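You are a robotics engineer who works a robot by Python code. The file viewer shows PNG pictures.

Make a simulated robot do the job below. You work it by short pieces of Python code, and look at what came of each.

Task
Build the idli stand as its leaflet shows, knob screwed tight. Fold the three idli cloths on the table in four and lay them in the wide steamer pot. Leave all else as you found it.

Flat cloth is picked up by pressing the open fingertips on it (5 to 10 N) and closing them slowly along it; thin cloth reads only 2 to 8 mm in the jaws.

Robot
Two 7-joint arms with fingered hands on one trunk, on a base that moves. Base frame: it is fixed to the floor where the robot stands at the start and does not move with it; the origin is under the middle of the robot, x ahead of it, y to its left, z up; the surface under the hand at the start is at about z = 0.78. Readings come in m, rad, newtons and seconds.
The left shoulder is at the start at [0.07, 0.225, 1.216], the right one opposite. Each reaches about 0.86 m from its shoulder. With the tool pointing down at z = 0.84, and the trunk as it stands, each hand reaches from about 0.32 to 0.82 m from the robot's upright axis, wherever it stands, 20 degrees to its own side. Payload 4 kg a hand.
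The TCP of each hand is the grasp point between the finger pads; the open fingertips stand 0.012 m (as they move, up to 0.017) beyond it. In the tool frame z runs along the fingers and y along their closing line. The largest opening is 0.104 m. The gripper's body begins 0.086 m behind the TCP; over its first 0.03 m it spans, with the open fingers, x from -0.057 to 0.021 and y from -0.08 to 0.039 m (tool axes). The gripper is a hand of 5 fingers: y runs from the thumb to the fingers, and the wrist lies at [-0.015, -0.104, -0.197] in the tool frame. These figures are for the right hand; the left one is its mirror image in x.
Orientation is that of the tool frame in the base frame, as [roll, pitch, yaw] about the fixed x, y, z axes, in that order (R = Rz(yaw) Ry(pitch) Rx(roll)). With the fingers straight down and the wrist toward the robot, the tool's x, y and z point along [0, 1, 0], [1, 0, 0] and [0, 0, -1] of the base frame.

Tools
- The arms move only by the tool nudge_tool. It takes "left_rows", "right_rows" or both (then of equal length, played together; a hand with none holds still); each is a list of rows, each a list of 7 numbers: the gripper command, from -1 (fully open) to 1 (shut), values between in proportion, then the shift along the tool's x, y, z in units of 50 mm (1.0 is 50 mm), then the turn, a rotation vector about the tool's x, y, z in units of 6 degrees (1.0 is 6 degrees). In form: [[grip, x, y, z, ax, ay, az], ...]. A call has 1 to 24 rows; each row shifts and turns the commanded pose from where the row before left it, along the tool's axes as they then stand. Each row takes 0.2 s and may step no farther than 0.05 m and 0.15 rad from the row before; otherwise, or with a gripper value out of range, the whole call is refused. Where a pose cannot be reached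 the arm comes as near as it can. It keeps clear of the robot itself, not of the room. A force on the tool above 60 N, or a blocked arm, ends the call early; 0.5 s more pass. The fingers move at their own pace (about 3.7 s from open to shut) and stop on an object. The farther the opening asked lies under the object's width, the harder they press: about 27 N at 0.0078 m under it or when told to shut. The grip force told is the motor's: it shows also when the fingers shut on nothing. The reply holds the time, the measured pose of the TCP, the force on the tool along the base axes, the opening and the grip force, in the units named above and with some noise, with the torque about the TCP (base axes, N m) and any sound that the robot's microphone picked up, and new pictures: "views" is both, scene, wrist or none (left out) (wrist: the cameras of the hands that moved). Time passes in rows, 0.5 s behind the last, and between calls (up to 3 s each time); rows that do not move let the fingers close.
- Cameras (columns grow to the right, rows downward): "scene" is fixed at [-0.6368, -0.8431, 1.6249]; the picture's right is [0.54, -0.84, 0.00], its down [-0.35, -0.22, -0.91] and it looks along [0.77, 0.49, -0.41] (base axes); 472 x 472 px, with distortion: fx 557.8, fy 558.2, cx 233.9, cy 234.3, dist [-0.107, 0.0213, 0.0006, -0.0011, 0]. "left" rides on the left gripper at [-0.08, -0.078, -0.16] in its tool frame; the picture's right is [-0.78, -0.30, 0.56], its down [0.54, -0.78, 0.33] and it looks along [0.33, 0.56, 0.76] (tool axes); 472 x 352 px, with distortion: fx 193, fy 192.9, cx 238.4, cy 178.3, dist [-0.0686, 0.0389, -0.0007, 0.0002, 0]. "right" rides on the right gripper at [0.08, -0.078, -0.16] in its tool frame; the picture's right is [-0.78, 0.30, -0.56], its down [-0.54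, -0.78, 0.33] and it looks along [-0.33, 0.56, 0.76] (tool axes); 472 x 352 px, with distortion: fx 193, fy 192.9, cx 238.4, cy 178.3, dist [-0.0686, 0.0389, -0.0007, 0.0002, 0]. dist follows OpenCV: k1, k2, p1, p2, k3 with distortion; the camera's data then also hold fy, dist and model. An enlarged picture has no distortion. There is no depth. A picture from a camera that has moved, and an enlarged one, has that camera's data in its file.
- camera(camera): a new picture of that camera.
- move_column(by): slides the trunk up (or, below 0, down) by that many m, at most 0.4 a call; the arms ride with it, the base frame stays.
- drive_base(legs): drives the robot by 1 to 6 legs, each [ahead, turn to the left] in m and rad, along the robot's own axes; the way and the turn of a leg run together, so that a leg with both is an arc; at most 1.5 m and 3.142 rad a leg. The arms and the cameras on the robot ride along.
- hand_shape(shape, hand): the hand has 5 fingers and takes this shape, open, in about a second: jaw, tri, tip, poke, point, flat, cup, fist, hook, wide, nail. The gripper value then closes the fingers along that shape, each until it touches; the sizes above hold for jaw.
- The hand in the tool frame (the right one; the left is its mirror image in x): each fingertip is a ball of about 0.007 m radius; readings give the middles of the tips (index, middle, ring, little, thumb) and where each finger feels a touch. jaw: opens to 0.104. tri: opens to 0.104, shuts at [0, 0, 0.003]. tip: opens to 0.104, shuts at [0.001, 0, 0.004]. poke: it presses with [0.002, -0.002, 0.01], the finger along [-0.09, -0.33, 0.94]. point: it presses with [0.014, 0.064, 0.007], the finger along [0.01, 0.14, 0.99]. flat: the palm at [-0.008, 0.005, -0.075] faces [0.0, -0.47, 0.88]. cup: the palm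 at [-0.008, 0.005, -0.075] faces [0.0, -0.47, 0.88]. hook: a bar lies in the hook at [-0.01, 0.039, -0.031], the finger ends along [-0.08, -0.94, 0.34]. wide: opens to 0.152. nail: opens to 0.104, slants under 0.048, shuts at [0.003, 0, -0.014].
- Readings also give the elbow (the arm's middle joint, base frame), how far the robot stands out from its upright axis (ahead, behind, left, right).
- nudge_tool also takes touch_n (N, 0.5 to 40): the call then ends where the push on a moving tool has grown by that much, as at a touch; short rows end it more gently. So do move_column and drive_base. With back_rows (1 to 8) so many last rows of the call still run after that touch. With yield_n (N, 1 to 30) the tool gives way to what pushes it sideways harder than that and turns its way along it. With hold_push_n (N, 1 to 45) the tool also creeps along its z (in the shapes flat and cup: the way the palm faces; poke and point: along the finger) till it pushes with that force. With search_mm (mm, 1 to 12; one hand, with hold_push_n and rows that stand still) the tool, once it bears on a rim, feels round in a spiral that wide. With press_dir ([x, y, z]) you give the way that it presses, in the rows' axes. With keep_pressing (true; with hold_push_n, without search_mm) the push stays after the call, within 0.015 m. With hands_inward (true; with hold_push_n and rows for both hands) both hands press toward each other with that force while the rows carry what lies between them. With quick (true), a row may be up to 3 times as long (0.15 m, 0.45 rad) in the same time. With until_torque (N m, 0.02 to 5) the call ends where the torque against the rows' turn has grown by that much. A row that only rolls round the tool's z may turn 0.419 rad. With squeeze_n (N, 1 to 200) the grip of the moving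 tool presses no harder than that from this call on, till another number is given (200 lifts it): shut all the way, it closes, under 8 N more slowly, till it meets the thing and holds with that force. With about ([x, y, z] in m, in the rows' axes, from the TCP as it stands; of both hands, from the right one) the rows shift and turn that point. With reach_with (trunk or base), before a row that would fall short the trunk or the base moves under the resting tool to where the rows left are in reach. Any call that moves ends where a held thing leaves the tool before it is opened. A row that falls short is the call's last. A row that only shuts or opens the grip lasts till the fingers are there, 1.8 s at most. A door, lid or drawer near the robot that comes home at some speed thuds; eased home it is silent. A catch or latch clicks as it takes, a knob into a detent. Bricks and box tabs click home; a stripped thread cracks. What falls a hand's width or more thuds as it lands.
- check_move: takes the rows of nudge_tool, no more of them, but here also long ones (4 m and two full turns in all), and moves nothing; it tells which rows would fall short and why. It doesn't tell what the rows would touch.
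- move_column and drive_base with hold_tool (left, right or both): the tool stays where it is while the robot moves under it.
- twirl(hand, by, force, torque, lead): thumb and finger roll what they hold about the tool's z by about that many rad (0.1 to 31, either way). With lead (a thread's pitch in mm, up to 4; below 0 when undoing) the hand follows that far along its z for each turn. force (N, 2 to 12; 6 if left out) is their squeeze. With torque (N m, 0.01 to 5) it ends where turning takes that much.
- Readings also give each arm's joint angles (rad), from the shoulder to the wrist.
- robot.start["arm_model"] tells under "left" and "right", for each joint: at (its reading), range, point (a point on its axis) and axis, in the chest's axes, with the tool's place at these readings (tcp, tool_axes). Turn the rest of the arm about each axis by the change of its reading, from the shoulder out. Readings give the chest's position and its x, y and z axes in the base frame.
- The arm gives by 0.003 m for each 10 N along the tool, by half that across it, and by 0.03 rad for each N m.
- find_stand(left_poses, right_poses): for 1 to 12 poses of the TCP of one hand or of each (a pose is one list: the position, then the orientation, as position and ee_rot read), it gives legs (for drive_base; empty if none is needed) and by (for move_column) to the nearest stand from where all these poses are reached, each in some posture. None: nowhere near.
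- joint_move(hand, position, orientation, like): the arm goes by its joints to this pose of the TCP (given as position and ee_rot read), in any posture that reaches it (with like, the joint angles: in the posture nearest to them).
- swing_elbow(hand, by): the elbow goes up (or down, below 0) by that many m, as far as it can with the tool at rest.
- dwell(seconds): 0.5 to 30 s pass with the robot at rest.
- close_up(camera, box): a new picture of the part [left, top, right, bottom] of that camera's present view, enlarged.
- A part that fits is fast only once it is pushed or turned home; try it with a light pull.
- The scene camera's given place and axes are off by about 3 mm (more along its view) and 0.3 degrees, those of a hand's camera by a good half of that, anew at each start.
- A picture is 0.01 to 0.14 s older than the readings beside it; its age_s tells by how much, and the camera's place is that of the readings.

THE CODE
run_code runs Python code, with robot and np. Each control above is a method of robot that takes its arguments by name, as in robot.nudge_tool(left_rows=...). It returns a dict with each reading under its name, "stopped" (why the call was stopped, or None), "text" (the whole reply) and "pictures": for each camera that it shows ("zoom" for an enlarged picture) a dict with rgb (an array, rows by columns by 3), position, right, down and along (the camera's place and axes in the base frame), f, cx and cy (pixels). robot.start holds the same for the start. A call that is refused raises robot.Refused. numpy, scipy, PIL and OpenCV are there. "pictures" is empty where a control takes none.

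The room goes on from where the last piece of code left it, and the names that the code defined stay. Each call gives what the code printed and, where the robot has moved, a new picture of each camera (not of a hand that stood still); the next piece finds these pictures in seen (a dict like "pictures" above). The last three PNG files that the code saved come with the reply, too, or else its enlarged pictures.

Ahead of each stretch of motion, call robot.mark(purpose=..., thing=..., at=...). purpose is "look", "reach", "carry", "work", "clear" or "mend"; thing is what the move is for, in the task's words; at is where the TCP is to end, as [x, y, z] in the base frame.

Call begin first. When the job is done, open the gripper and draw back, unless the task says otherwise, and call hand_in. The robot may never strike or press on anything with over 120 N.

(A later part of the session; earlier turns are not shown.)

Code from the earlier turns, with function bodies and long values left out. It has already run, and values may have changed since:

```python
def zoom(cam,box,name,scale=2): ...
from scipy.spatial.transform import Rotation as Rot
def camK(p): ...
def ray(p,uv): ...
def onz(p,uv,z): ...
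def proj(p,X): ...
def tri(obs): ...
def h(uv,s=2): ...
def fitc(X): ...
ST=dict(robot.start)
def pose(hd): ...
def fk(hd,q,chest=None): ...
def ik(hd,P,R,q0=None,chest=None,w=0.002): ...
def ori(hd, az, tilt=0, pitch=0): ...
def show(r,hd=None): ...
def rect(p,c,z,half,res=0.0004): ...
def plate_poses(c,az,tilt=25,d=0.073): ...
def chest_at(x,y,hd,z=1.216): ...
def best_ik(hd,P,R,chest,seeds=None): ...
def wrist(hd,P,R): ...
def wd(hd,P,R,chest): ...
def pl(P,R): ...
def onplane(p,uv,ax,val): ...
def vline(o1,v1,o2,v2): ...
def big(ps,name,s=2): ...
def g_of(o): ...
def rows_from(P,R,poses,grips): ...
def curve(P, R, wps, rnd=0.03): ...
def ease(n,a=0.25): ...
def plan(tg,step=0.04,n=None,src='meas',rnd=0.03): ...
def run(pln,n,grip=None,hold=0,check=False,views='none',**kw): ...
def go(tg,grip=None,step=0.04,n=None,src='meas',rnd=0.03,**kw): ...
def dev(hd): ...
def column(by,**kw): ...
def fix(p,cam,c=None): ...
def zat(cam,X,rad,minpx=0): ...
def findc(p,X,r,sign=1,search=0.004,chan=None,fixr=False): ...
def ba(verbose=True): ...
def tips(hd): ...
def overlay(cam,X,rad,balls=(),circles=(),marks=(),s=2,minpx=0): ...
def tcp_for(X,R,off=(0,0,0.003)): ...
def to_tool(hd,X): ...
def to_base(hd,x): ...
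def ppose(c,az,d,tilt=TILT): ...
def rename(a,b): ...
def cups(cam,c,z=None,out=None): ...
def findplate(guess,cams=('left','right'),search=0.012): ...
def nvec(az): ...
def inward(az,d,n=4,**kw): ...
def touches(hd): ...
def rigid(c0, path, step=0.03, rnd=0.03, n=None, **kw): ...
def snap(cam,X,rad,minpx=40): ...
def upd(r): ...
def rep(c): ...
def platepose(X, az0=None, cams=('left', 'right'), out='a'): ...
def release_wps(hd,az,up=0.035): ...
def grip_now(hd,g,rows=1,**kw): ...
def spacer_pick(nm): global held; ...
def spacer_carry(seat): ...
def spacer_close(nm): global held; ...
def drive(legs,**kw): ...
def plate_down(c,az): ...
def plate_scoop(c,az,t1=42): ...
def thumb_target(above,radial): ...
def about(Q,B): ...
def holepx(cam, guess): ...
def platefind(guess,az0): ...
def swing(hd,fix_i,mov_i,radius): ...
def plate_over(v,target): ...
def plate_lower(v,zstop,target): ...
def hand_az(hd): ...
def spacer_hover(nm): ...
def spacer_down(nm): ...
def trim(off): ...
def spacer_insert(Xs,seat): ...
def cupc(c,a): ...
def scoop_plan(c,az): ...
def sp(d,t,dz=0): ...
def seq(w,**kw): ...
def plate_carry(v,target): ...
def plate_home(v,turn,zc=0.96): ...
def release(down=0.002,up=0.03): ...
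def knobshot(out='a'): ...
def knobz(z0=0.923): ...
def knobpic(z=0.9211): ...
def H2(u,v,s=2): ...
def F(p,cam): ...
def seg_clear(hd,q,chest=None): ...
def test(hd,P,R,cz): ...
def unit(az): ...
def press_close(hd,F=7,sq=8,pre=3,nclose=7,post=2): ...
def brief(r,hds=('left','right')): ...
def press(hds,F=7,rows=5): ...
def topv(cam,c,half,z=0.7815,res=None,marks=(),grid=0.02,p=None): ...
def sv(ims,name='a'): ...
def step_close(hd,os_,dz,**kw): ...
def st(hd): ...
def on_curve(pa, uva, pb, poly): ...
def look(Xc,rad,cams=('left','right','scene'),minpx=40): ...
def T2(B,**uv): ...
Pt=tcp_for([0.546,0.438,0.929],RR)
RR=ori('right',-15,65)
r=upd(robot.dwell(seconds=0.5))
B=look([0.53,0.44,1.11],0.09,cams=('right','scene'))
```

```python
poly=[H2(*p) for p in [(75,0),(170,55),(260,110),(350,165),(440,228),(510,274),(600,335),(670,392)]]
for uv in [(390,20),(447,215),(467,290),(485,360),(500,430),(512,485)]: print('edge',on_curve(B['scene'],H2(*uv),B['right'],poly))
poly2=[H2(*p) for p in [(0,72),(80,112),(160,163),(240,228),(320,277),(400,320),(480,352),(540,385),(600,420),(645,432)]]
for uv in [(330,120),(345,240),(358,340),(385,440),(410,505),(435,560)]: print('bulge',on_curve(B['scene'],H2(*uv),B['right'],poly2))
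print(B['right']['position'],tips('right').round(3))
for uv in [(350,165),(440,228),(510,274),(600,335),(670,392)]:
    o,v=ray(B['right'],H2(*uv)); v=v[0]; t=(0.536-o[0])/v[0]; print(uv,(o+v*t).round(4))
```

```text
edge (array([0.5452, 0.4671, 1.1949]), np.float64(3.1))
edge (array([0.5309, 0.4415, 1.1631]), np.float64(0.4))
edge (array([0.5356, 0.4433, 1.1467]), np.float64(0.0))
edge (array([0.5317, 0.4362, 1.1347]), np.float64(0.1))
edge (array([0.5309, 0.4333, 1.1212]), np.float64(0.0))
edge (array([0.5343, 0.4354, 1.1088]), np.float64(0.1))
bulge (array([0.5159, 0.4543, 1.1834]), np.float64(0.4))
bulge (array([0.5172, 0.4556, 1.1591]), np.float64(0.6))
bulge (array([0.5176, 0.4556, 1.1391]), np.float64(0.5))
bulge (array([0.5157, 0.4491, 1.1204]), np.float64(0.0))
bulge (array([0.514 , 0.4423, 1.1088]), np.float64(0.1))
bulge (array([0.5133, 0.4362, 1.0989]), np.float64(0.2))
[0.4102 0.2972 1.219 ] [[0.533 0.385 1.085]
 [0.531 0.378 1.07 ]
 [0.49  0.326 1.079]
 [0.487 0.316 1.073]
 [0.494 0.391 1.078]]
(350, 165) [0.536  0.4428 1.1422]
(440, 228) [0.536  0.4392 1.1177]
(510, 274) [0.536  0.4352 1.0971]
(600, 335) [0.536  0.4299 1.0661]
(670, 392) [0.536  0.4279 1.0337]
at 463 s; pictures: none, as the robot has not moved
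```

```python
offT=np.array(ST['right_fingertips'][4])
def byT(X,R): return np.array(X)-R@offT
robot.mark(purpose='reach',thing='yellow idli cloth',at=list(map(float,byT([0.540,0.449,1.008],RR))))
r=go({'right':[(byT([0.497,0.413,1.136],RR),RR),(byT([0.5245,0.446,1.135],RR),RR),(byT([0.536,0.461,1.133],RR),RR)]},step=0.015,rnd=0.012); brief(r)
B=look([0.535,0.45,1.11],0.07)
```

```text
left [0.5105 0.4696 1.2695] F [-2.8, -2.4, 0.2] open 0.0 ff 9.5 el [0.382, 0.824, 1.381] None
right [0.5544 0.4526 1.1356] F [0.1, -0.2, -0.8] open 0.0248 ff 0.0 el [0.255, 0.058, 1.082] None
t 465.4 stop None clear 0.103 {}
{'left': True, 'right': True, 'scene': True}
at 468 s; pictures: scene, right, a.png, b.png
```

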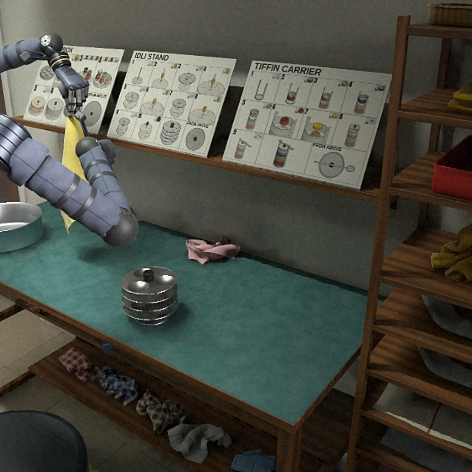

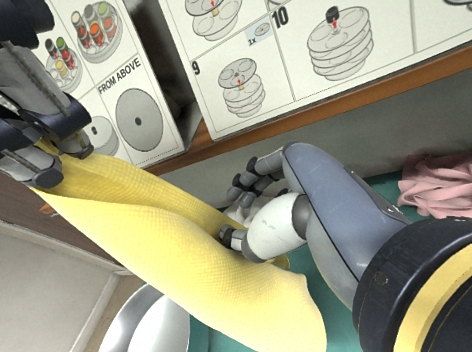

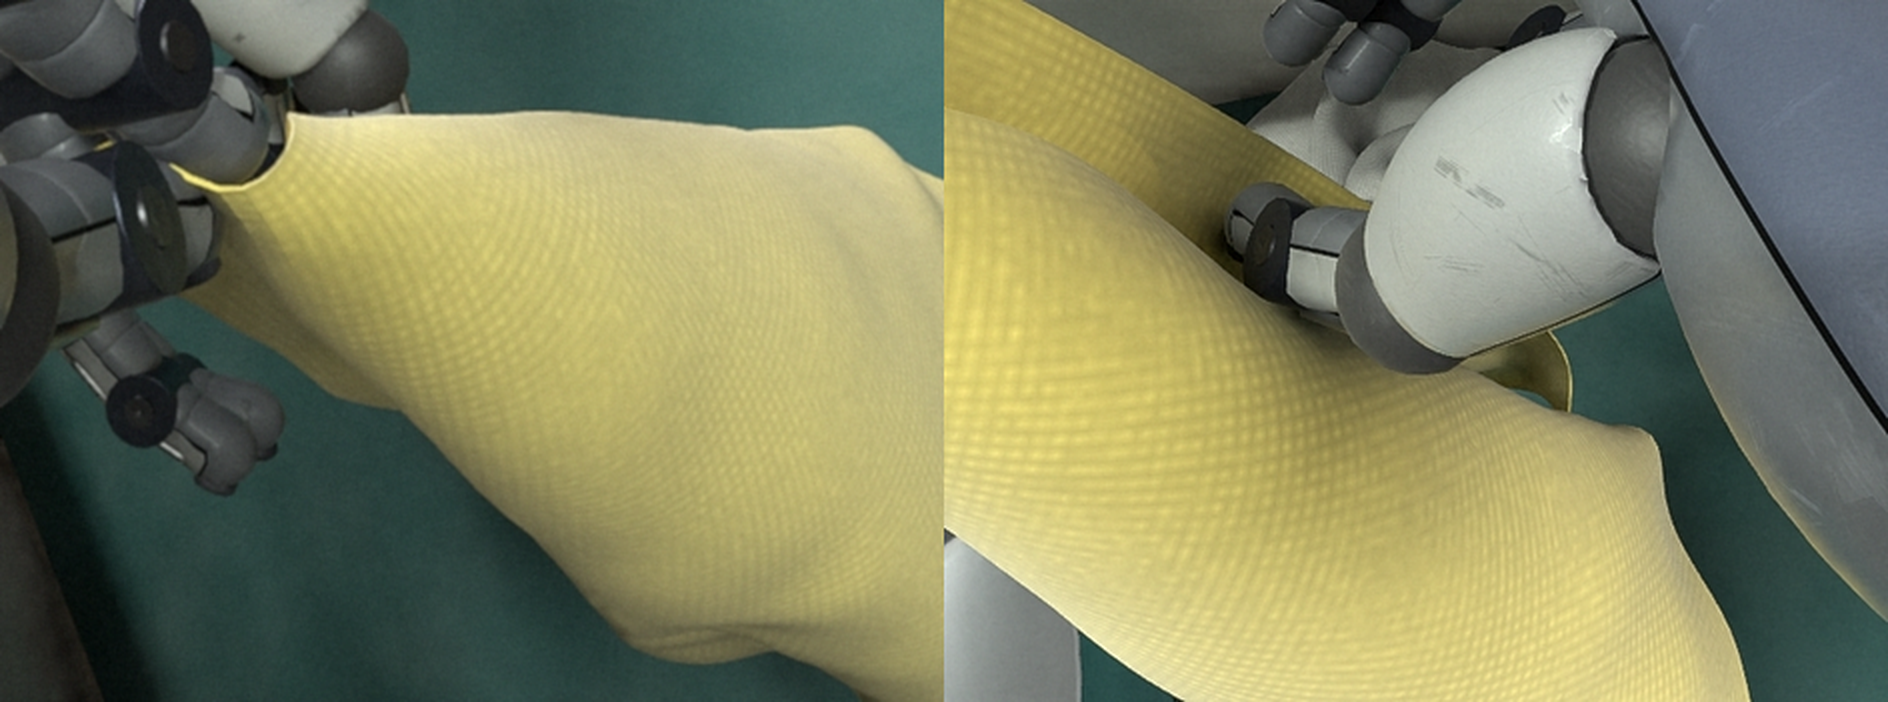

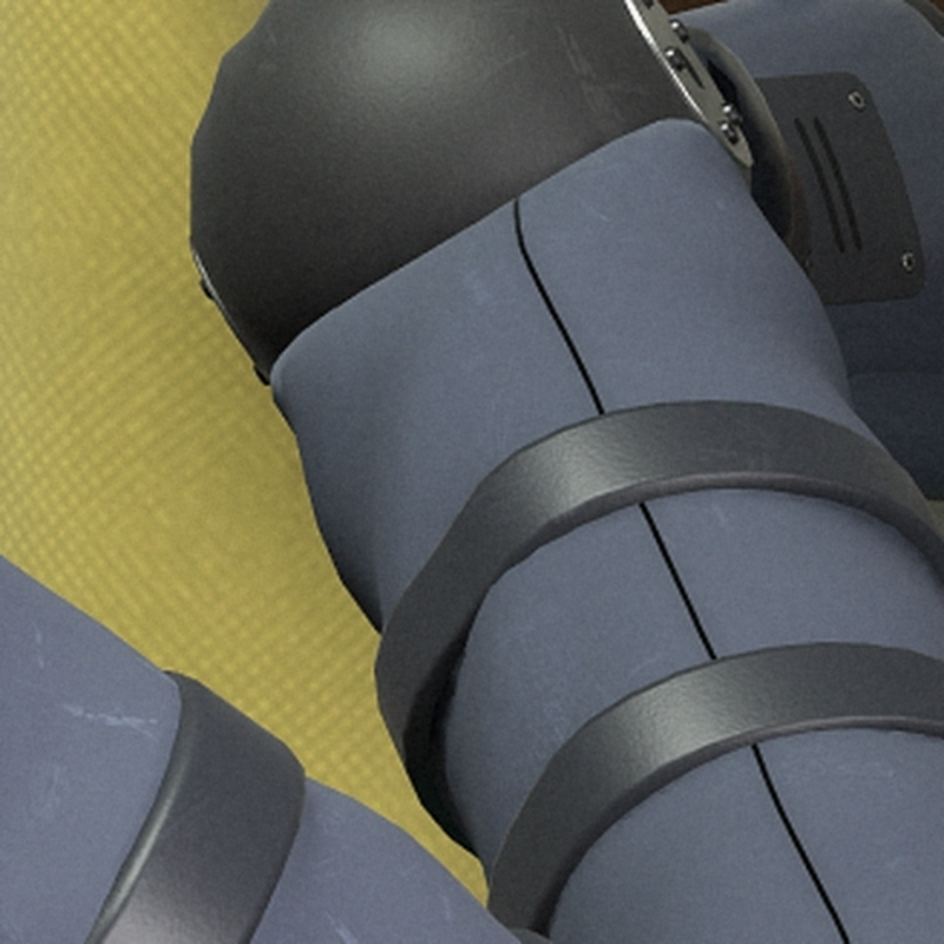

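```python
robot.mark(purpose='reach',thing='yellow idli cloth',at=list(map(float,byT([0.543,0.450,1.08],RR))))
r=go({'right':[(byT([0.543,0.450,1.085],RR),RR)],'left':[(np.array([0.5105,0.4695,1.315]),None)]},step=0.012); brief(r)
B=look([0.545,0.445,1.07],0.055,cams=('right','scene'))
```

```text
left [0.5104 0.4699 1.3151] F [-0.6, -1.8, -1.6] open 0.0 ff 10.2 el [0.3831, 0.814, 1.399] None
right [0.5619 0.4418 1.0859] F [-1.1, 0.7, 0.3] open 0.0248 ff 0.1 el [0.231, 0.053, 1.069] None
t 469.2 stop None clear 0.094 {}
{'right': True, 'scene': True}
at 469 s; pictures: scene, right, left, a.png, b.png
```

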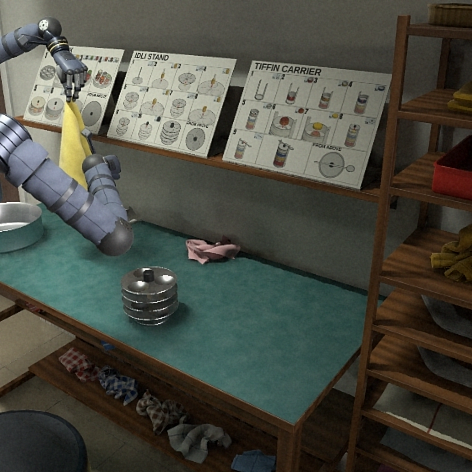

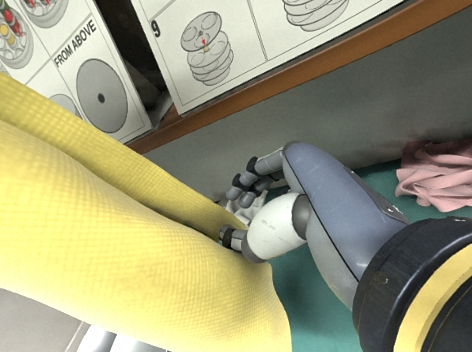

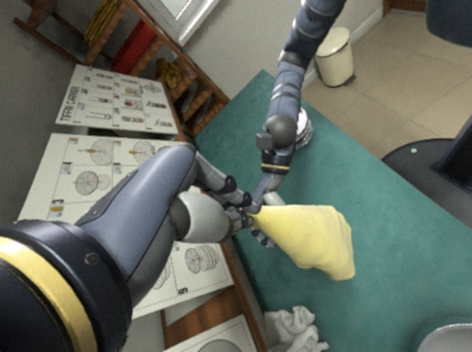

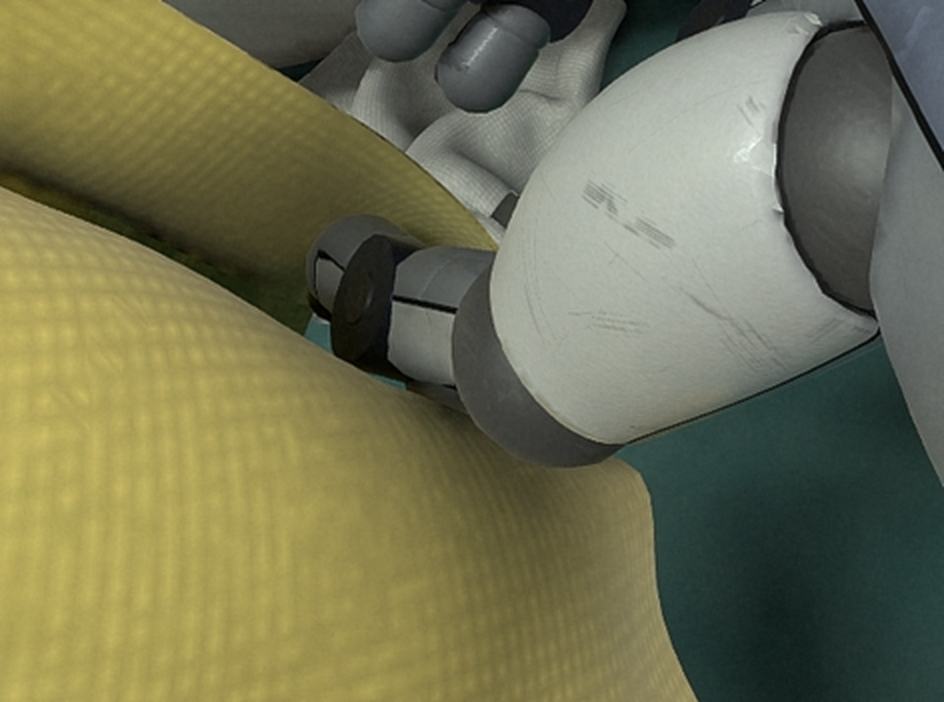

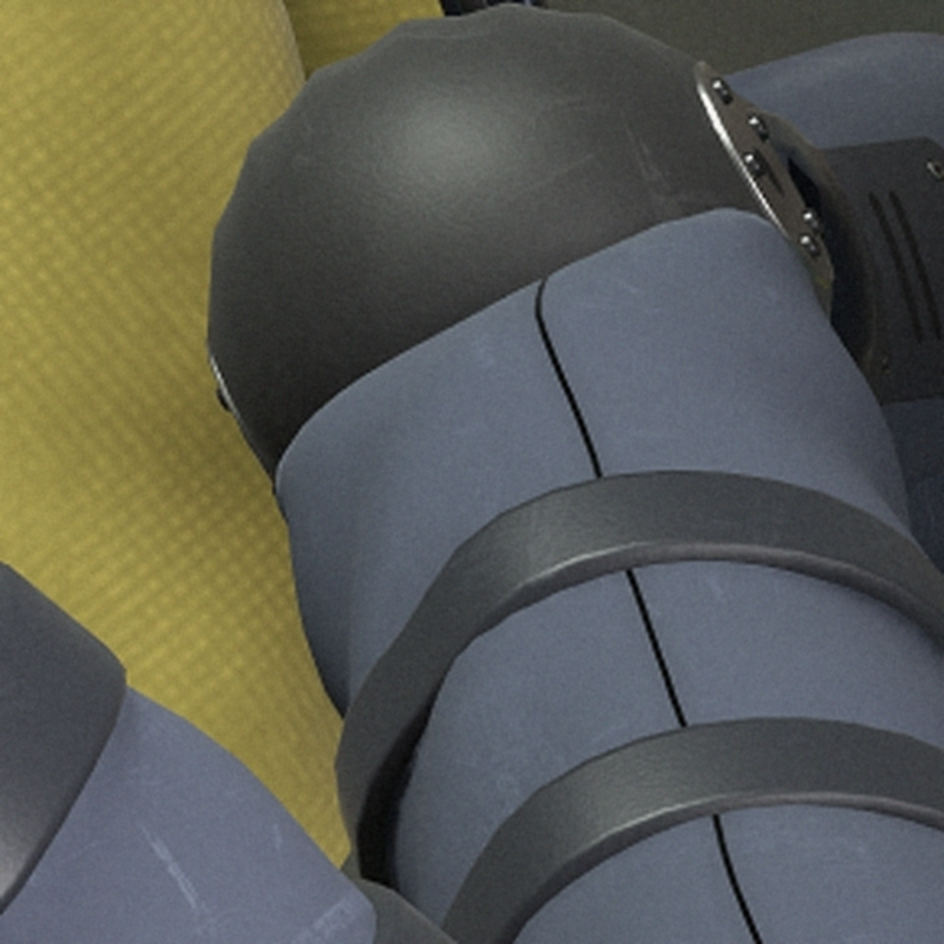

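```python
for uv in [(165,0),(280,70),(350,115),(410,155),(460,203),(498,248)]:
    o,v=ray(B['right'],H2(*uv)); v=v[0]
    print(uv,[(o+v*(x-o[0])/v[0]).round(4).tolist() for x in (0.536,0.546)])
print(tips('right').round(4))
```

```text
(165, 0) [[0.536, 0.4318, 1.1534], [0.546, 0.4415, 1.1443]]
(280, 70) [[0.536, 0.4274, 1.1385], [0.546, 0.4367, 1.1275]]
(350, 115) [[0.536, 0.4248, 1.1281], [0.546, 0.4337, 1.1157]]
(410, 155) [[0.536, 0.4225, 1.1182], [0.546, 0.4311, 1.1045]]
(460, 203) [[0.536, 0.422, 1.1063], [0.546, 0.4306, 1.0911]]
(498, 248) [[0.536, 0.4227, 1.0943], [0.546, 0.4313, 1.0776]]
[[0.582  0.4439 1.0911]
 [0.5803 0.4369 1.076 ]
 [0.5395 0.3847 1.0852]
 [0.5362 0.3746 1.0788]
 [0.5431 0.4501 1.0841]]
at 469 s; pictures: none, as the robot has not moved
```

```python
r=go({'right':[(byT([0.541,0.446,1.065],RR),RR)],'left':[(np.array([0.5105,0.4695,1.334]),None)]},step=0.012)
B1=zat('right',tips('right')[4],0.04,40)
r=go({'right':[(tcp_for([0.549,0.443,1.065],RR),RR)]},n=4,grip={'right':1.0},hold=3,squeeze_n=10); brief(r)
B2=zat('right',pose('right')[0],0.04,40)
big([B1,B2],'a',2)
```

```text
left [0.5101 0.4689 1.334 ] F [-1.4, -0.6, -0.4] open 0.0 ff 9.5 el [0.383, 0.808, 1.408] None
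right [0.5491 0.4403 1.0664] F [0.4, -1.9, -0.1] open 0.0 ff 10.3 el [0.217, 0.049, 1.063] None
t 473.2 stop None clear 0.093 {'left_mean force': [-1.42, -0.65, -0.43], 'right_mean force': [0.37, -1.8, -0.28]}
at 474 s; pictures: scene, right, left, a.png
```

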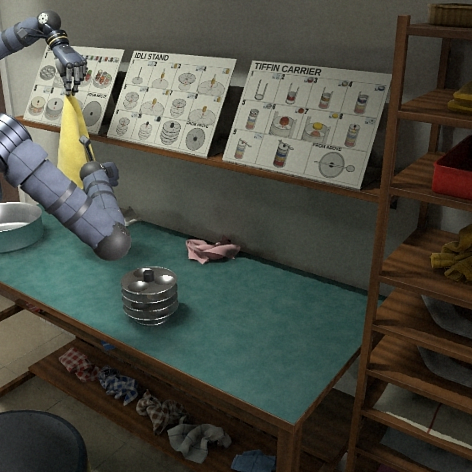

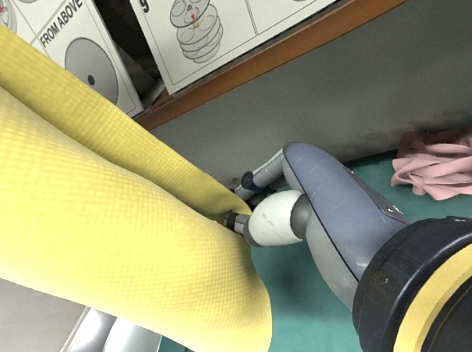

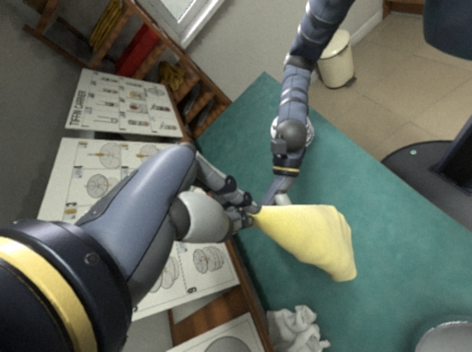

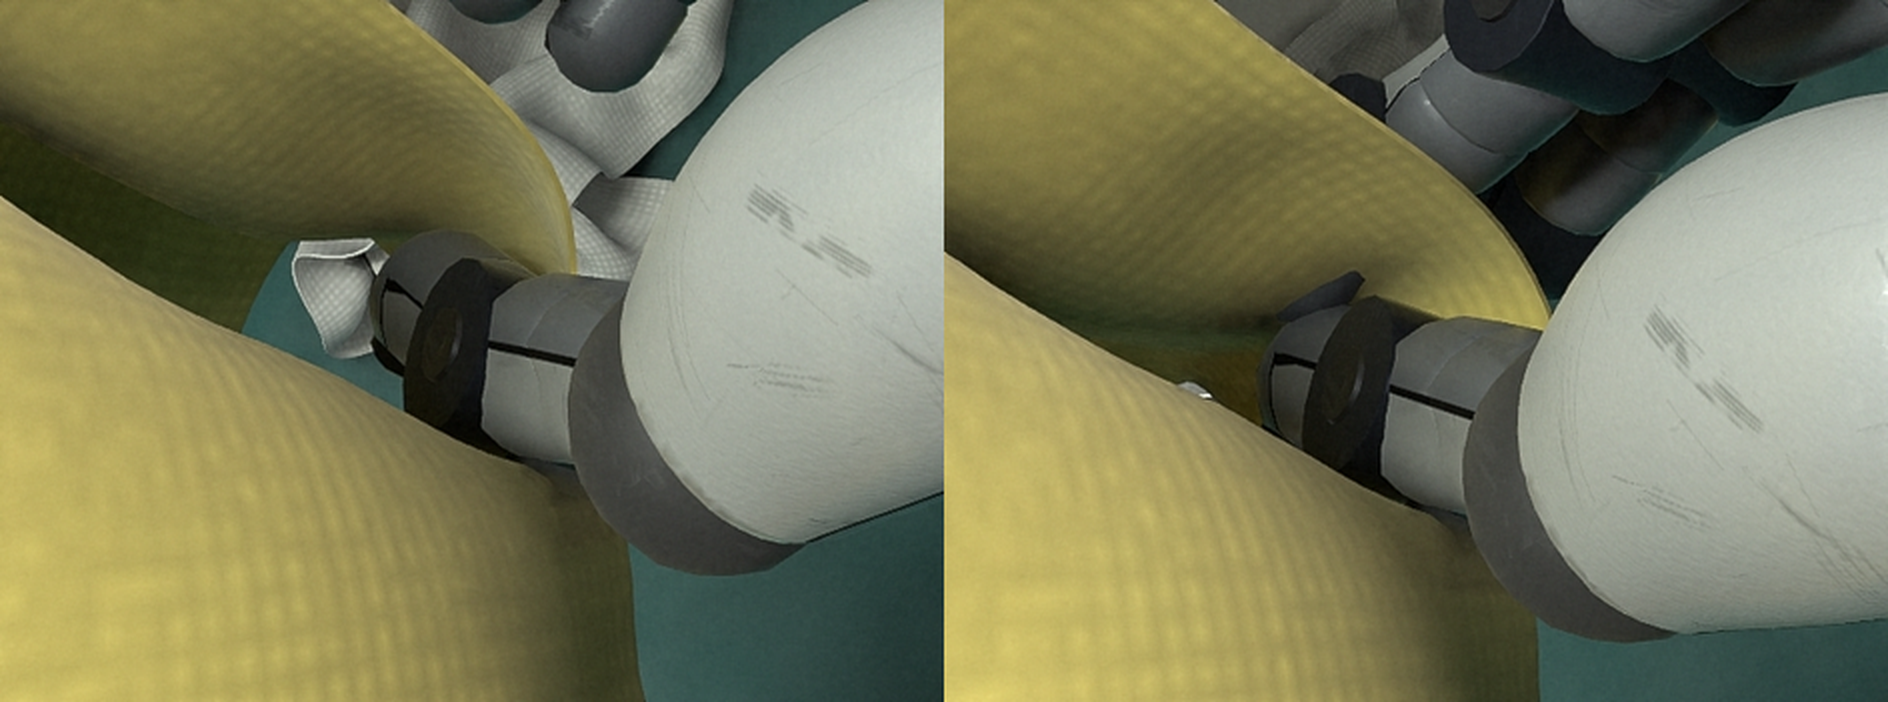

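```python
def test(hd,P,R,cz,bx=0.02,by=0.446,hh=-2.8):
    ch=chest_at(bx,by,hh,cz); q,e,m=best_ik(hd,np.array(P),R,ch)
    el=fk(hd,q,ch)[2][3]
    print(hd,np.round(P,3),'bx',bx,'cz',cz,'err %.4f marg %.2f'%(e,m),'q',q.round(2),'elbow',el.round(2),'clear %.2f'%seg_clear(hd,q,ch))
for bx,cz in ((-0.16,1.31),(-0.16,1.24),(-0.22,1.24)):
    for y,z in ((0.36,0.80),(0.36,1.10),(0.52,0.93)):
        test('left',[0.205,y,z],ori('left',-93,10),cz,bx)
        test('right',[0.475,y,z],ori('right',70,-10),cz,bx)
    test('left',[0.21,0.50,0.775],ori('left',-3,20,45),cz,bx)
    test('right',[0.205,0.38,0.775],ori('right',-3,20,45),cz,bx)
    test('right',[0.475,0.37,0.81],ori('right',-3,20,0),cz,bx)
    print()
```

```text
left [0.205 0.36  0.8  ] bx -0.16 cz 1.31 err 0.0000 marg 0.68 q [ 0.63  0.28 -1.27  1.44  1.21 -0.96 -0.64] elbow [0.12 0.73 1.05] clear 0.29
right [0.475 0.36  0.8  ] bx -0.16 cz 1.31 err 0.0000 marg 0.59 q [ 0.85  0.19 -1.05  0.74  1.35 -0.75 -1.14] elbow [0.15 0.16 1.1 ] clear 0.09
left [0.205 0.36  1.1  ] bx -0.16 cz 1.31 err 0.0000 marg 0.58 q [ 1.32  0.41 -1.35  1.93  1.61 -1.13 -0.06] elbow [0.23 0.77 1.24] clear 0.45
right [0.475 0.36  1.1  ] bx -0.16 cz 1.31 err 0.0000 marg 0.87 q [ 1.33  0.47 -1.21  1.35  1.46 -1.11 -0.54] elbow [0.19 0.07 1.24] clear 0.27
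left [0.205 0.52  0.93 ] bx -0.16 cz 1.31 err 0.0000 marg 0.55 q [ 0.76  0.82 -1.2   1.96  1.5  -1.08 -0.61] elbow [0.1  0.89 1.14] clear 0.48
right [0.475 0.52  0.93 ] bx -0.16 cz 1.31 err 0.0000 marg 0.42 q [ 1.11  0.02 -1.32  0.91  1.21 -0.82 -0.53] elbow [0.2  0.22 1.17] clear 0.23
left [0.21  0.5   0.775] bx -0.16 cz 1.31 err 0.0001 marg 0.80 q [-0.29  0.39 -0.79  1.5   1.02  0.68 -0.53] elbow [-0.15  0.78  1.01] clear 0.50
right [0.205 0.38  0.775] bx -0.16 cz 1.31 err 0.0000 marg 0.73 q [-0.29  0.33 -0.79  1.48  1.03  0.68 -0.58] elbow [-0.18  0.13  1.  ] clear 0.30
right [0.475 0.37  0.81 ] bx -0.16 cz 1.31 err 0.0000 marg 0.69 q [ 0.74  0.29 -1.11  1.07  0.52 -0.64  0.97] elbow [0.12 0.13 1.08] clear 0.10

left [0.205 0.36  0.8  ] bx -0.16 cz 1.24 err 0.0000 marg 0.75 q [ 0.75  0.34 -1.31  1.63  1.24 -1.02 -0.45] elbow [0.15 0.75 1.01] clear 0.29
right [0.475 0.36  0.8  ] bx -0.16 cz 1.24 err 0.0000 marg 0.71 q [ 0.9   0.31 -1.08  1.02  1.27 -0.86 -0.89] elbow [0.15 0.12 1.05] clear 0.07
left [0.205 0.36  1.1  ] bx -0.16 cz 1.24 err 0.0000 marg 0.59 q [ 1.48  0.4  -1.3   1.92  1.76 -1.18 -0.02] elbow [0.24 0.76 1.22] clear 0.45
right [0.475 0.36  1.1  ] bx -0.16 cz 1.24 err 0.0000 marg 0.82 q [ 1.48  0.47 -1.23  1.33  1.56 -1.18 -0.51] elbow [0.19 0.07 1.22] clear 0.25
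left [0.205 0.52  0.93 ] bx -0.16 cz 1.24 err 0.0000 marg 0.44 q [ 0.95  0.87 -1.22  2.07  1.61 -1.12 -0.49] elbow [0.12 0.9  1.11] clear 0.48
right [0.475 0.52  0.93 ] bx -0.16 cz 1.24 err 0.0000 marg 0.47 q [ 1.22  0.07 -1.32  1.05  1.25 -0.92 -0.42] elbow [0.21 0.2  1.13] clear 0.18
left [0.21  0.5   0.775] bx -0.16 cz 1.24 err 0.0001 marg 0.71 q [-0.34  0.5  -0.8   1.8   1.33  0.63 -0.85] elbow [-0.16  0.82  0.96] clear 0.50
right [0.205 0.38  0.775] bx -0.16 cz 1.24 err 0.0001 marg 0.73 q [-0.32  0.45 -0.83  1.78  1.35  0.65 -0.92] elbow [-0.19  0.09  0.95] clear 0.30
right [0.475 0.37  0.81 ] bx -0.16 cz 1.24 err 0.0000 marg 0.77 q [ 0.8   0.37 -1.09  1.29  0.55 -0.83  1.02] elbow [0.12 0.1  1.03] clear 0.08

left [0.205 0.36  0.8  ] bx -0.22 cz 1.24 err 0.0000 marg 0.68 q [ 0.83  0.28 -1.28  1.41  1.38 -1.04 -0.62] elbow [0.11 0.73 1.03] clear 0.29
right [0.475 0.36  0.8  ] bx -0.22 cz 1.24 err 0.0001 marg 0.41 q [ 1.05  0.06 -1.    0.45  1.44 -0.87 -1.27] elbow [0.13 0.2  1.09] clear 0.10
left [0.205 0.36  1.1  ] bx -0.22 cz 1.24 err 0.0000 marg 0.76 q [ 1.47  0.36 -1.28  1.7   1.81 -1.24 -0.21] elbow [0.18 0.75 1.21] clear 0.45
right [0.475 0.36  1.1  ] bx -0.22 cz 1.24 err 0.0000 marg 0.70 q [ 1.5   0.29 -1.18  0.95  1.58 -1.22 -0.73] elbow [0.16 0.12 1.22] clear 0.27
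left [0.205 0.52  0.93 ] bx -0.22 cz 1.24 err 0.0000 marg 0.67 q [ 1.01  0.79 -1.21  1.85  1.7  -1.18 -0.63] elbow [0.08 0.88 1.11] clear 0.48
right [0.475 0.52  0.93 ] bx -0.22 cz 1.24 err 0.0001 marg 0.25 q [ 1.3  -0.15 -1.27  0.51  1.46 -0.9  -0.81] elbow [0.15 0.27 1.16] clear 0.25
left [0.21  0.5   0.775] bx -0.22 cz 1.24 err 0.0001 marg 0.76 q [-0.3   0.36 -0.6   1.73  1.25  0.41 -0.82] elbow [-0.21  0.78  0.94] clear 0.50
right [0.205 0.38  0.775] bx -0.22 cz 1.24 err 0.0000 marg 0.81 q [-0.    0.52 -1.08  1.71 -1.5  -0.79  2.17] elbow [-0.16  0.07  0.95] clear 0.30
right [0.475 0.37  0.81 ] bx -0.22 cz 1.24 err 0.0000 marg 0.65 q [ 0.94  0.24 -1.15  0.94  0.74 -0.69  0.86] elbow [0.1  0.14 1.06] clear 0.10
at 474 s; pictures: none, as the robot has not moved
```

```python
from scipy.spatial.transform import Slerp
def slerp(R1,R2,u): return Slerp([0,1],Rot.from_matrix([R1,R2]))(u).as_matrix()
def pair(Lp,Rp,RL,RRt,n=None,step=0.035,dmid=None,**kw):
    # both hands along an arc that keeps their distance between the start's and the end's
    (a,Ra),(b,Rb)=pose('left'),pose('right'); Lp=np.array(Lp,float);Rp=np.array(Rp,float)
    d0,d1=b-a,Rp-Lp; m0,m1=(a+b)/2,(Lp+Rp)/2; l0,l1=np.linalg.norm(d0),np.linalg.norm(d1)
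    ax=np.cross(d0,d1); an=np.arctan2(np.linalg.norm(ax),d0@d1); ax=ax/max(np.linalg.norm(ax),1e-9)
    RL=Ra if RL is None else RL; RRt=Rb if RRt is None else RRt
    def f(u):
        l=l0+(l1-l0)*u-(dmid or 0)*np.sin(np.pi*u)
        d=Rot.from_rotvec(ax*an*u).apply(d0/l0)*l; m=m0+(m1-m0)*u
        return (m-d/2,slerp(Ra,RL,u)),(m+d/2,slerp(Rb,RRt,u))
    def ok(n):
        T=[f(u) for u in np.r_[0,np.clip(ease(n),0,1)]]
        return all(np.linalg.norm(T[i+1][k][0]-T[i][k][0])<=step and Rot.from_matrix(T[i+1][k][1]@T[i][k][1].T).magnitude()<0.14 for i in range(n) for k in (0,1))
    if n is None:
        n=2
        while not ok(n): n+=1
    T=[f(u) for u in np.clip(ease(n),0,1)]
    return run({'left':(a,Ra,[t[0] for t in T]),'right':(b,Rb,[t[1] for t in T])},n,**kw)
robot.mark(purpose='work',thing='yellow idli cloth',at=[0.465,0.42,1.13])
r=drive([[-0.18,0]]); brief(r)
args=([0.205,0.433,1.13],[0.465,0.42,1.13],ori('left',-93,10),ori('right',80,-10))
pair(*args,dmid=0.015,check=True)
r=pair(*args,dmid=0.015); brief(r)
r=upd(robot.dwell(seconds=1.0))
B=look([0.335,0.425,0.98],0.22)
```

```text
base [-0.1616, 0.454, -0.048] None
left [0.3258 0.4779 1.3349] F [-0.6, -1.7, -1.6] open 0.0 ff 10.5 el [0.202, 0.816, 1.408] None
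right [0.365  0.4488 1.0677] F [0.1, -0.5, -1.8] open 0.0 ff 10.2 el [0.035, 0.058, 1.063] None
t 476.0 stop None clear 0.197 {}
every row is in reach
left fingertips at the last pose, as now bent (base frame): [[0.196, 0.431, 1.127], [0.214, 0.431, 1.124], [0.243, 0.435, 1.19], [0.255, 0.436, 1.192], [0.206, 0.438, 1.126]]
right fingertips at the last pose, as now bent (base frame): [[0.458, 0.423, 1.123], [0.476, 0.419, 1.125], [0.479, 0.412, 1.198], [0.49, 0.409, 1.204], [0.465, 0.412, 1.125]]
left [0.2065 0.4331 1.1292] F [0.1, -1.1, 1.8] open 0.0 ff 9.8 el [0.204, 0.84, 1.326] None
right [0.4664 0.4196 1.129 ] F [-0.8, -1.0, -0.8] open 0.0 ff 9.9 el [0.205, 0.105, 1.314] None
t 481.0 stop None clear 0.340 {}
{'left': True, 'right': True, 'scene': True}
at 483 s; pictures: scene, right, left, a.png, b.png
```

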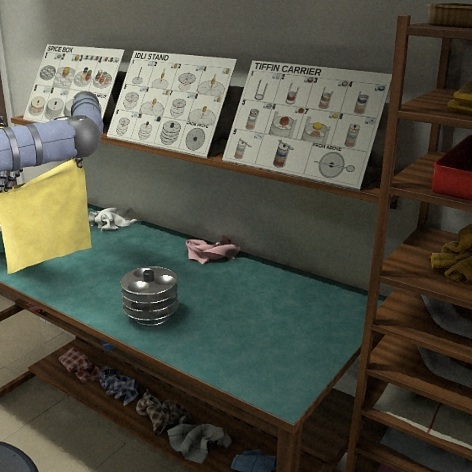

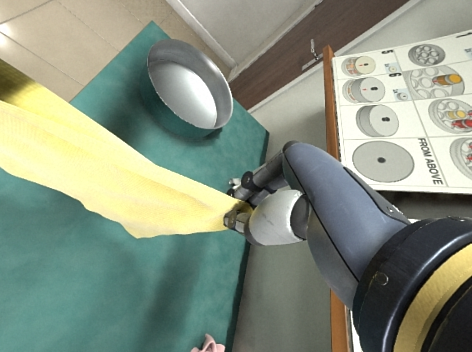

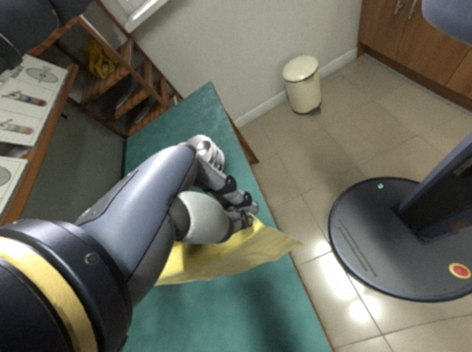

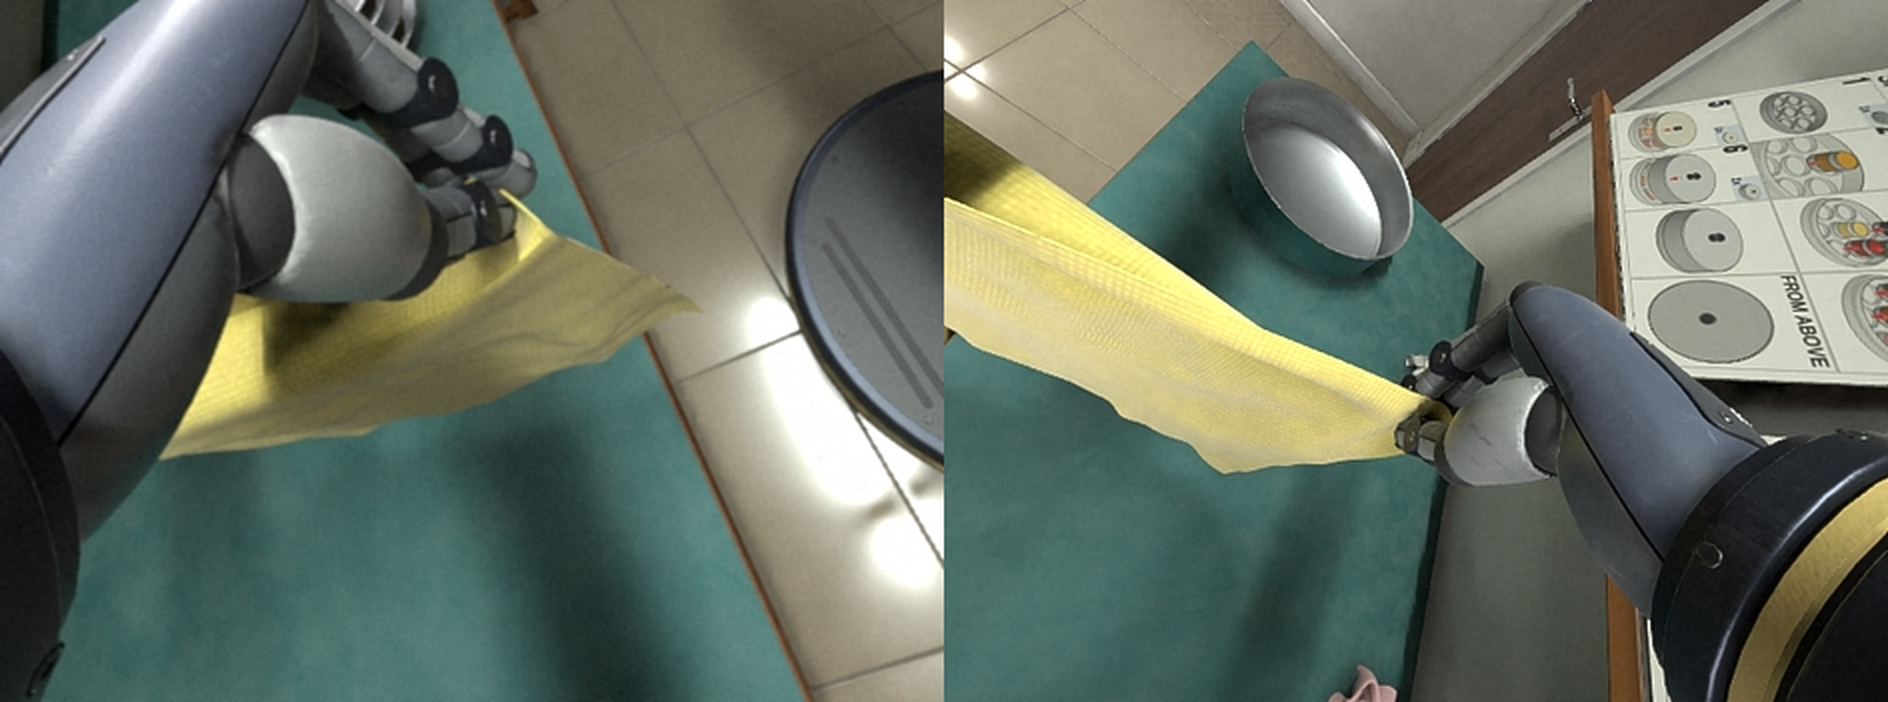

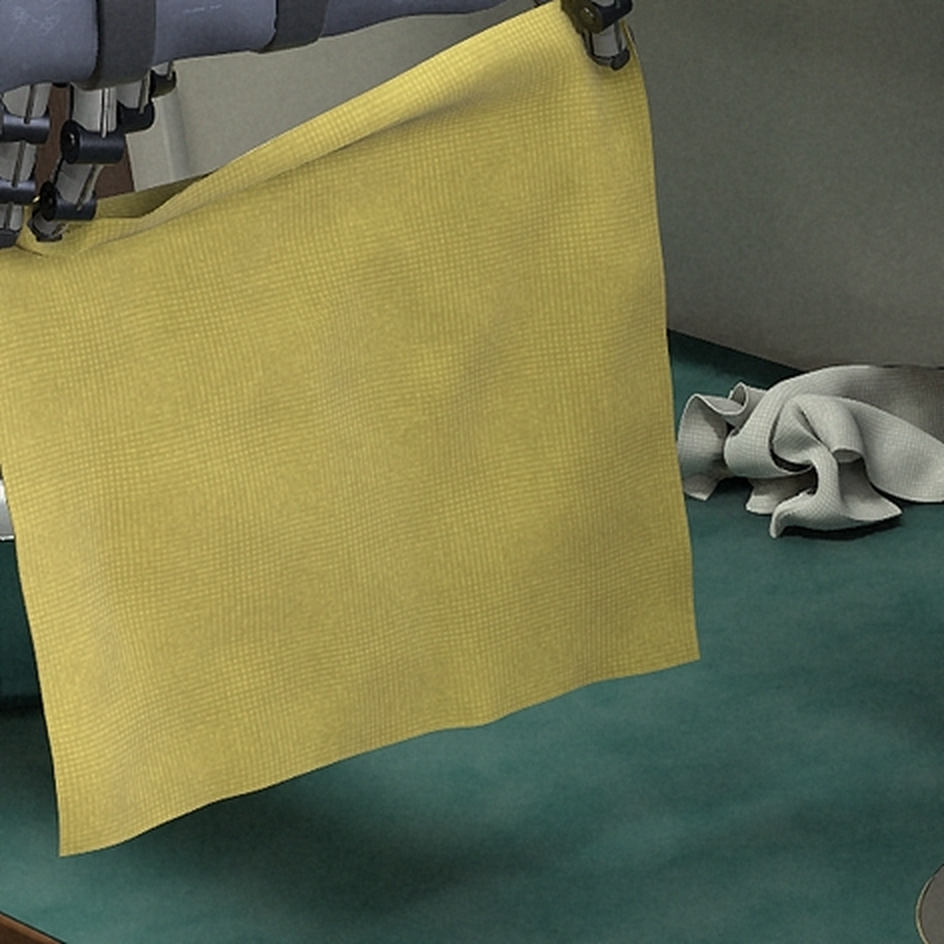

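```python
Dn=T2(B,left=(701,311),scene=(60,856)); Df=T2(B,left=(160,459),right=(1226-944,474),scene=(700,658)); print(Dn,Df,np.linalg.norm(Dn[0]-Df[0]))
for uv in [(497,0),(610,255),(660,365),(810,700)]: print(onz(B['left'],H2(*uv),0.7803).round(4))
print(tips('left').round(4)[[0,1,4]],tips('right').round(4)[[0,1,4]])
z1=zat('left',pose('left')[0],0.04,40); z2=zat('right',pose('right')[0],0.04,40); big([z1,z2],'a',2)
z3=zat('scene',pose('left')[0],0.05,40); z4=zat('scene',pose('right')[0],0.05,40); big([z for z in (z3,z4) if z is not None],'b',2)
```

```text
(array([0.1811, 0.4452, 0.8747]), [[0.5, 0.0], [0.8, -0.3]]) (array([0.4749, 0.3917, 0.896 ]), [[46.8, -13.9], [11.3, 4.8], [10.4, -45.5]]) 0.29939001319349307
[0.2093 0.099  0.7803]
[0.2251 0.3664 0.7803]
[0.2292 0.4484 0.7803]
[0.2392 0.6273 0.7803]
[[0.1962 0.4324 1.1281]
 [0.2139 0.4304 1.124 ]
 [0.2076 0.4381 1.126 ]] [[0.4583 0.4232 1.1227]
 [0.4764 0.4189 1.125 ]
 [0.4652 0.4135 1.1261]]
at 483 s; pictures: a.png, b.png
```

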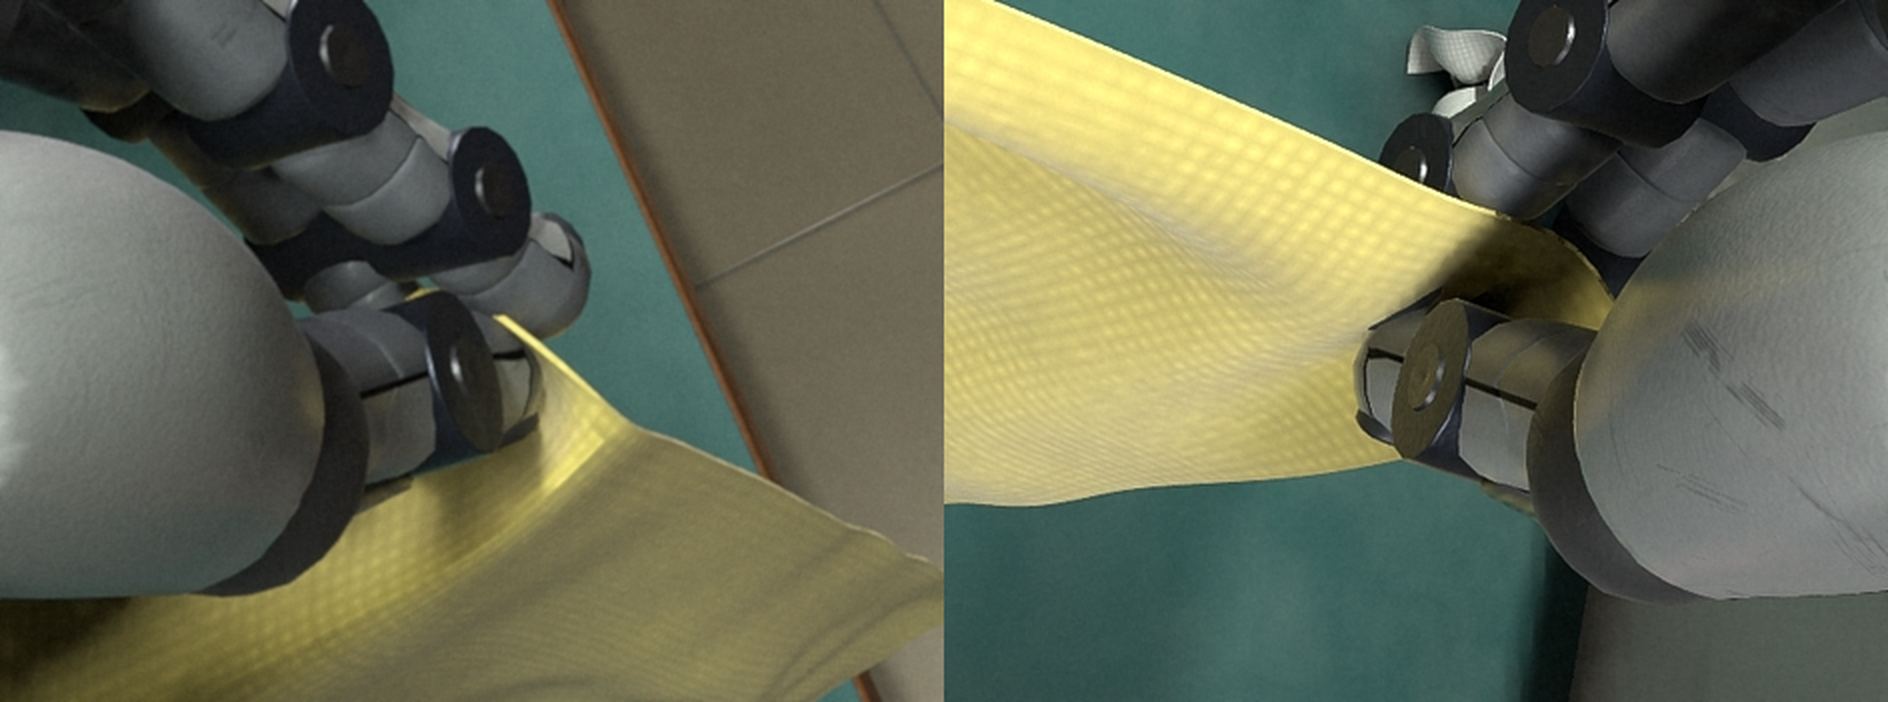

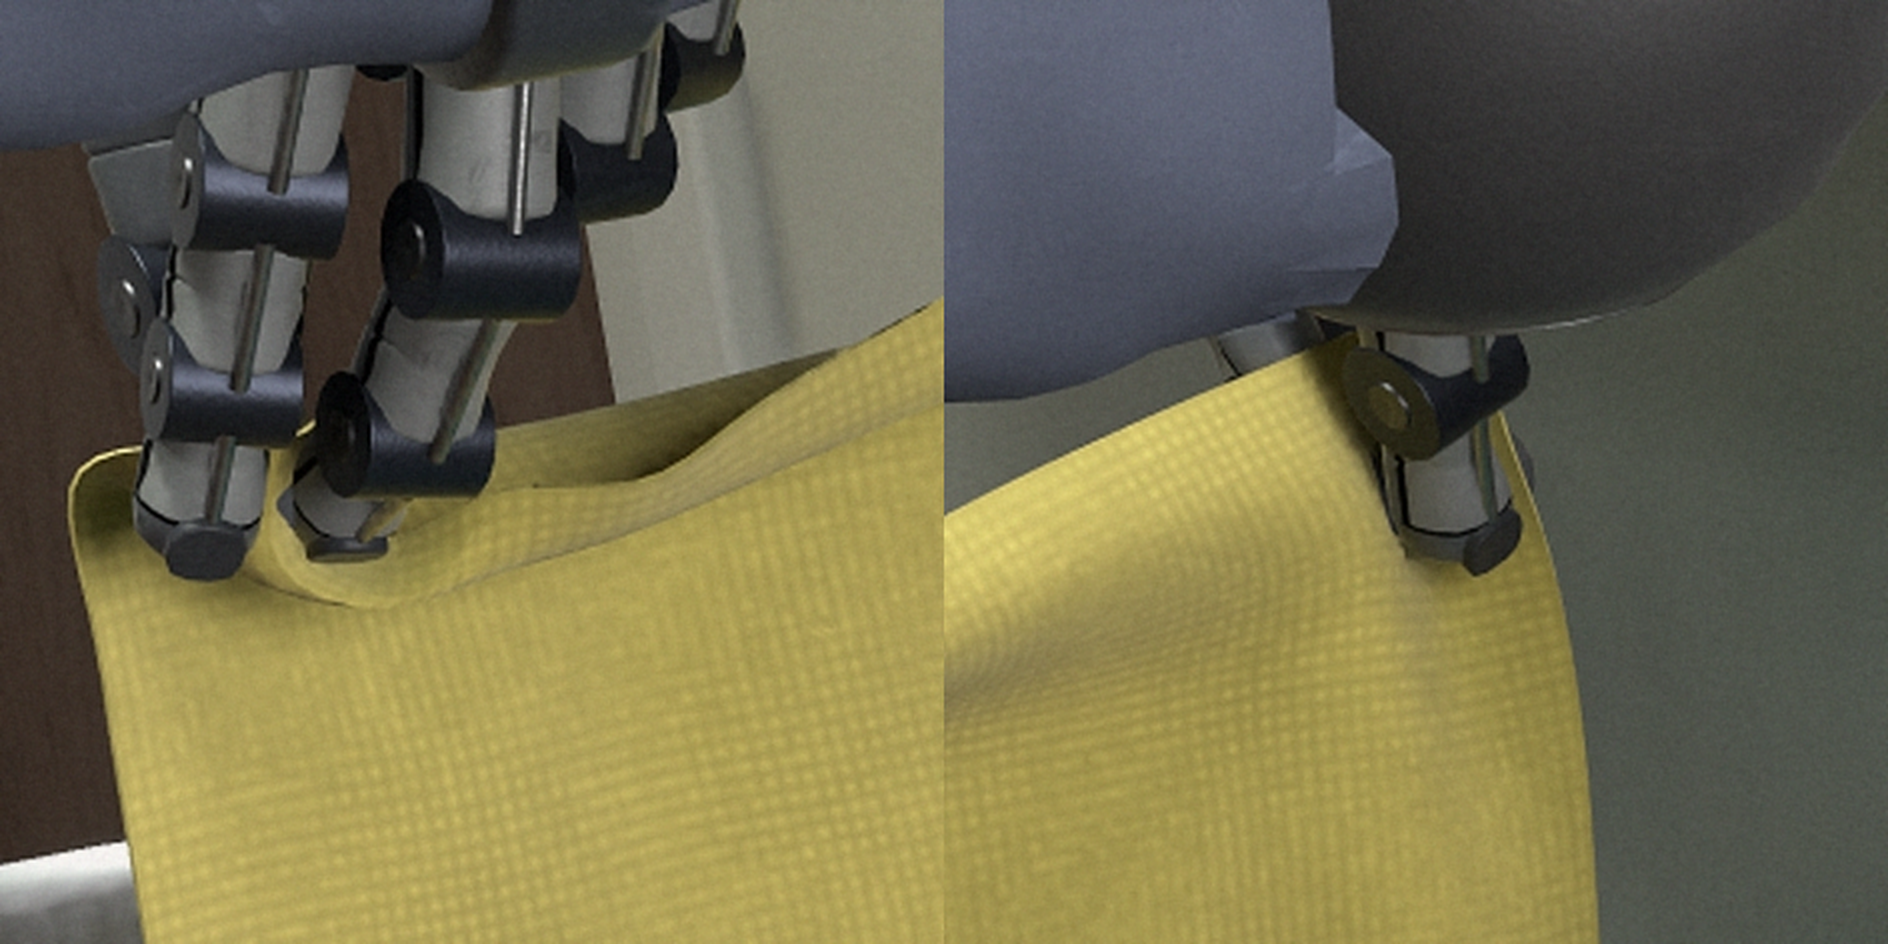

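```python
Df=T2(B,right=(1226-944,474),scene=(700,658)); print(Df,np.linalg.norm(Dn[0]-Df[0]))
poly=[H2(*p) for p in [(701,311),(650,330),(600,362),(560,368),(480,405),(420,418),(365,433),(260,446),(160,459)]]
for uv in [(130,838),(220,802),(350,760),(480,724),(590,683)]: print(on_curve(B['scene'],H2(*uv),B['left'],poly))
print(Dn)
```

```text
(array([0.464 , 0.3984, 0.8556]), [[-0.1, -0.1], [0.3, -0.1]]) 0.2873803403157565
(array([0.2086, 0.4416, 0.8709]), np.float64(0.1))
(array([0.2513, 0.4431, 0.8672]), np.float64(0.2))
(array([0.3078, 0.4348, 0.8637]), np.float64(0.4))
(array([0.3665, 0.4259, 0.8575]), np.float64(0.4))
(array([0.4179, 0.4162, 0.8579]), np.float64(0.2))
(array([0.1811, 0.4452, 0.8747]), [[0.5, 0.0], [0.8, -0.3]])
at 483 s; pictures: none, as the robot has not moved
```

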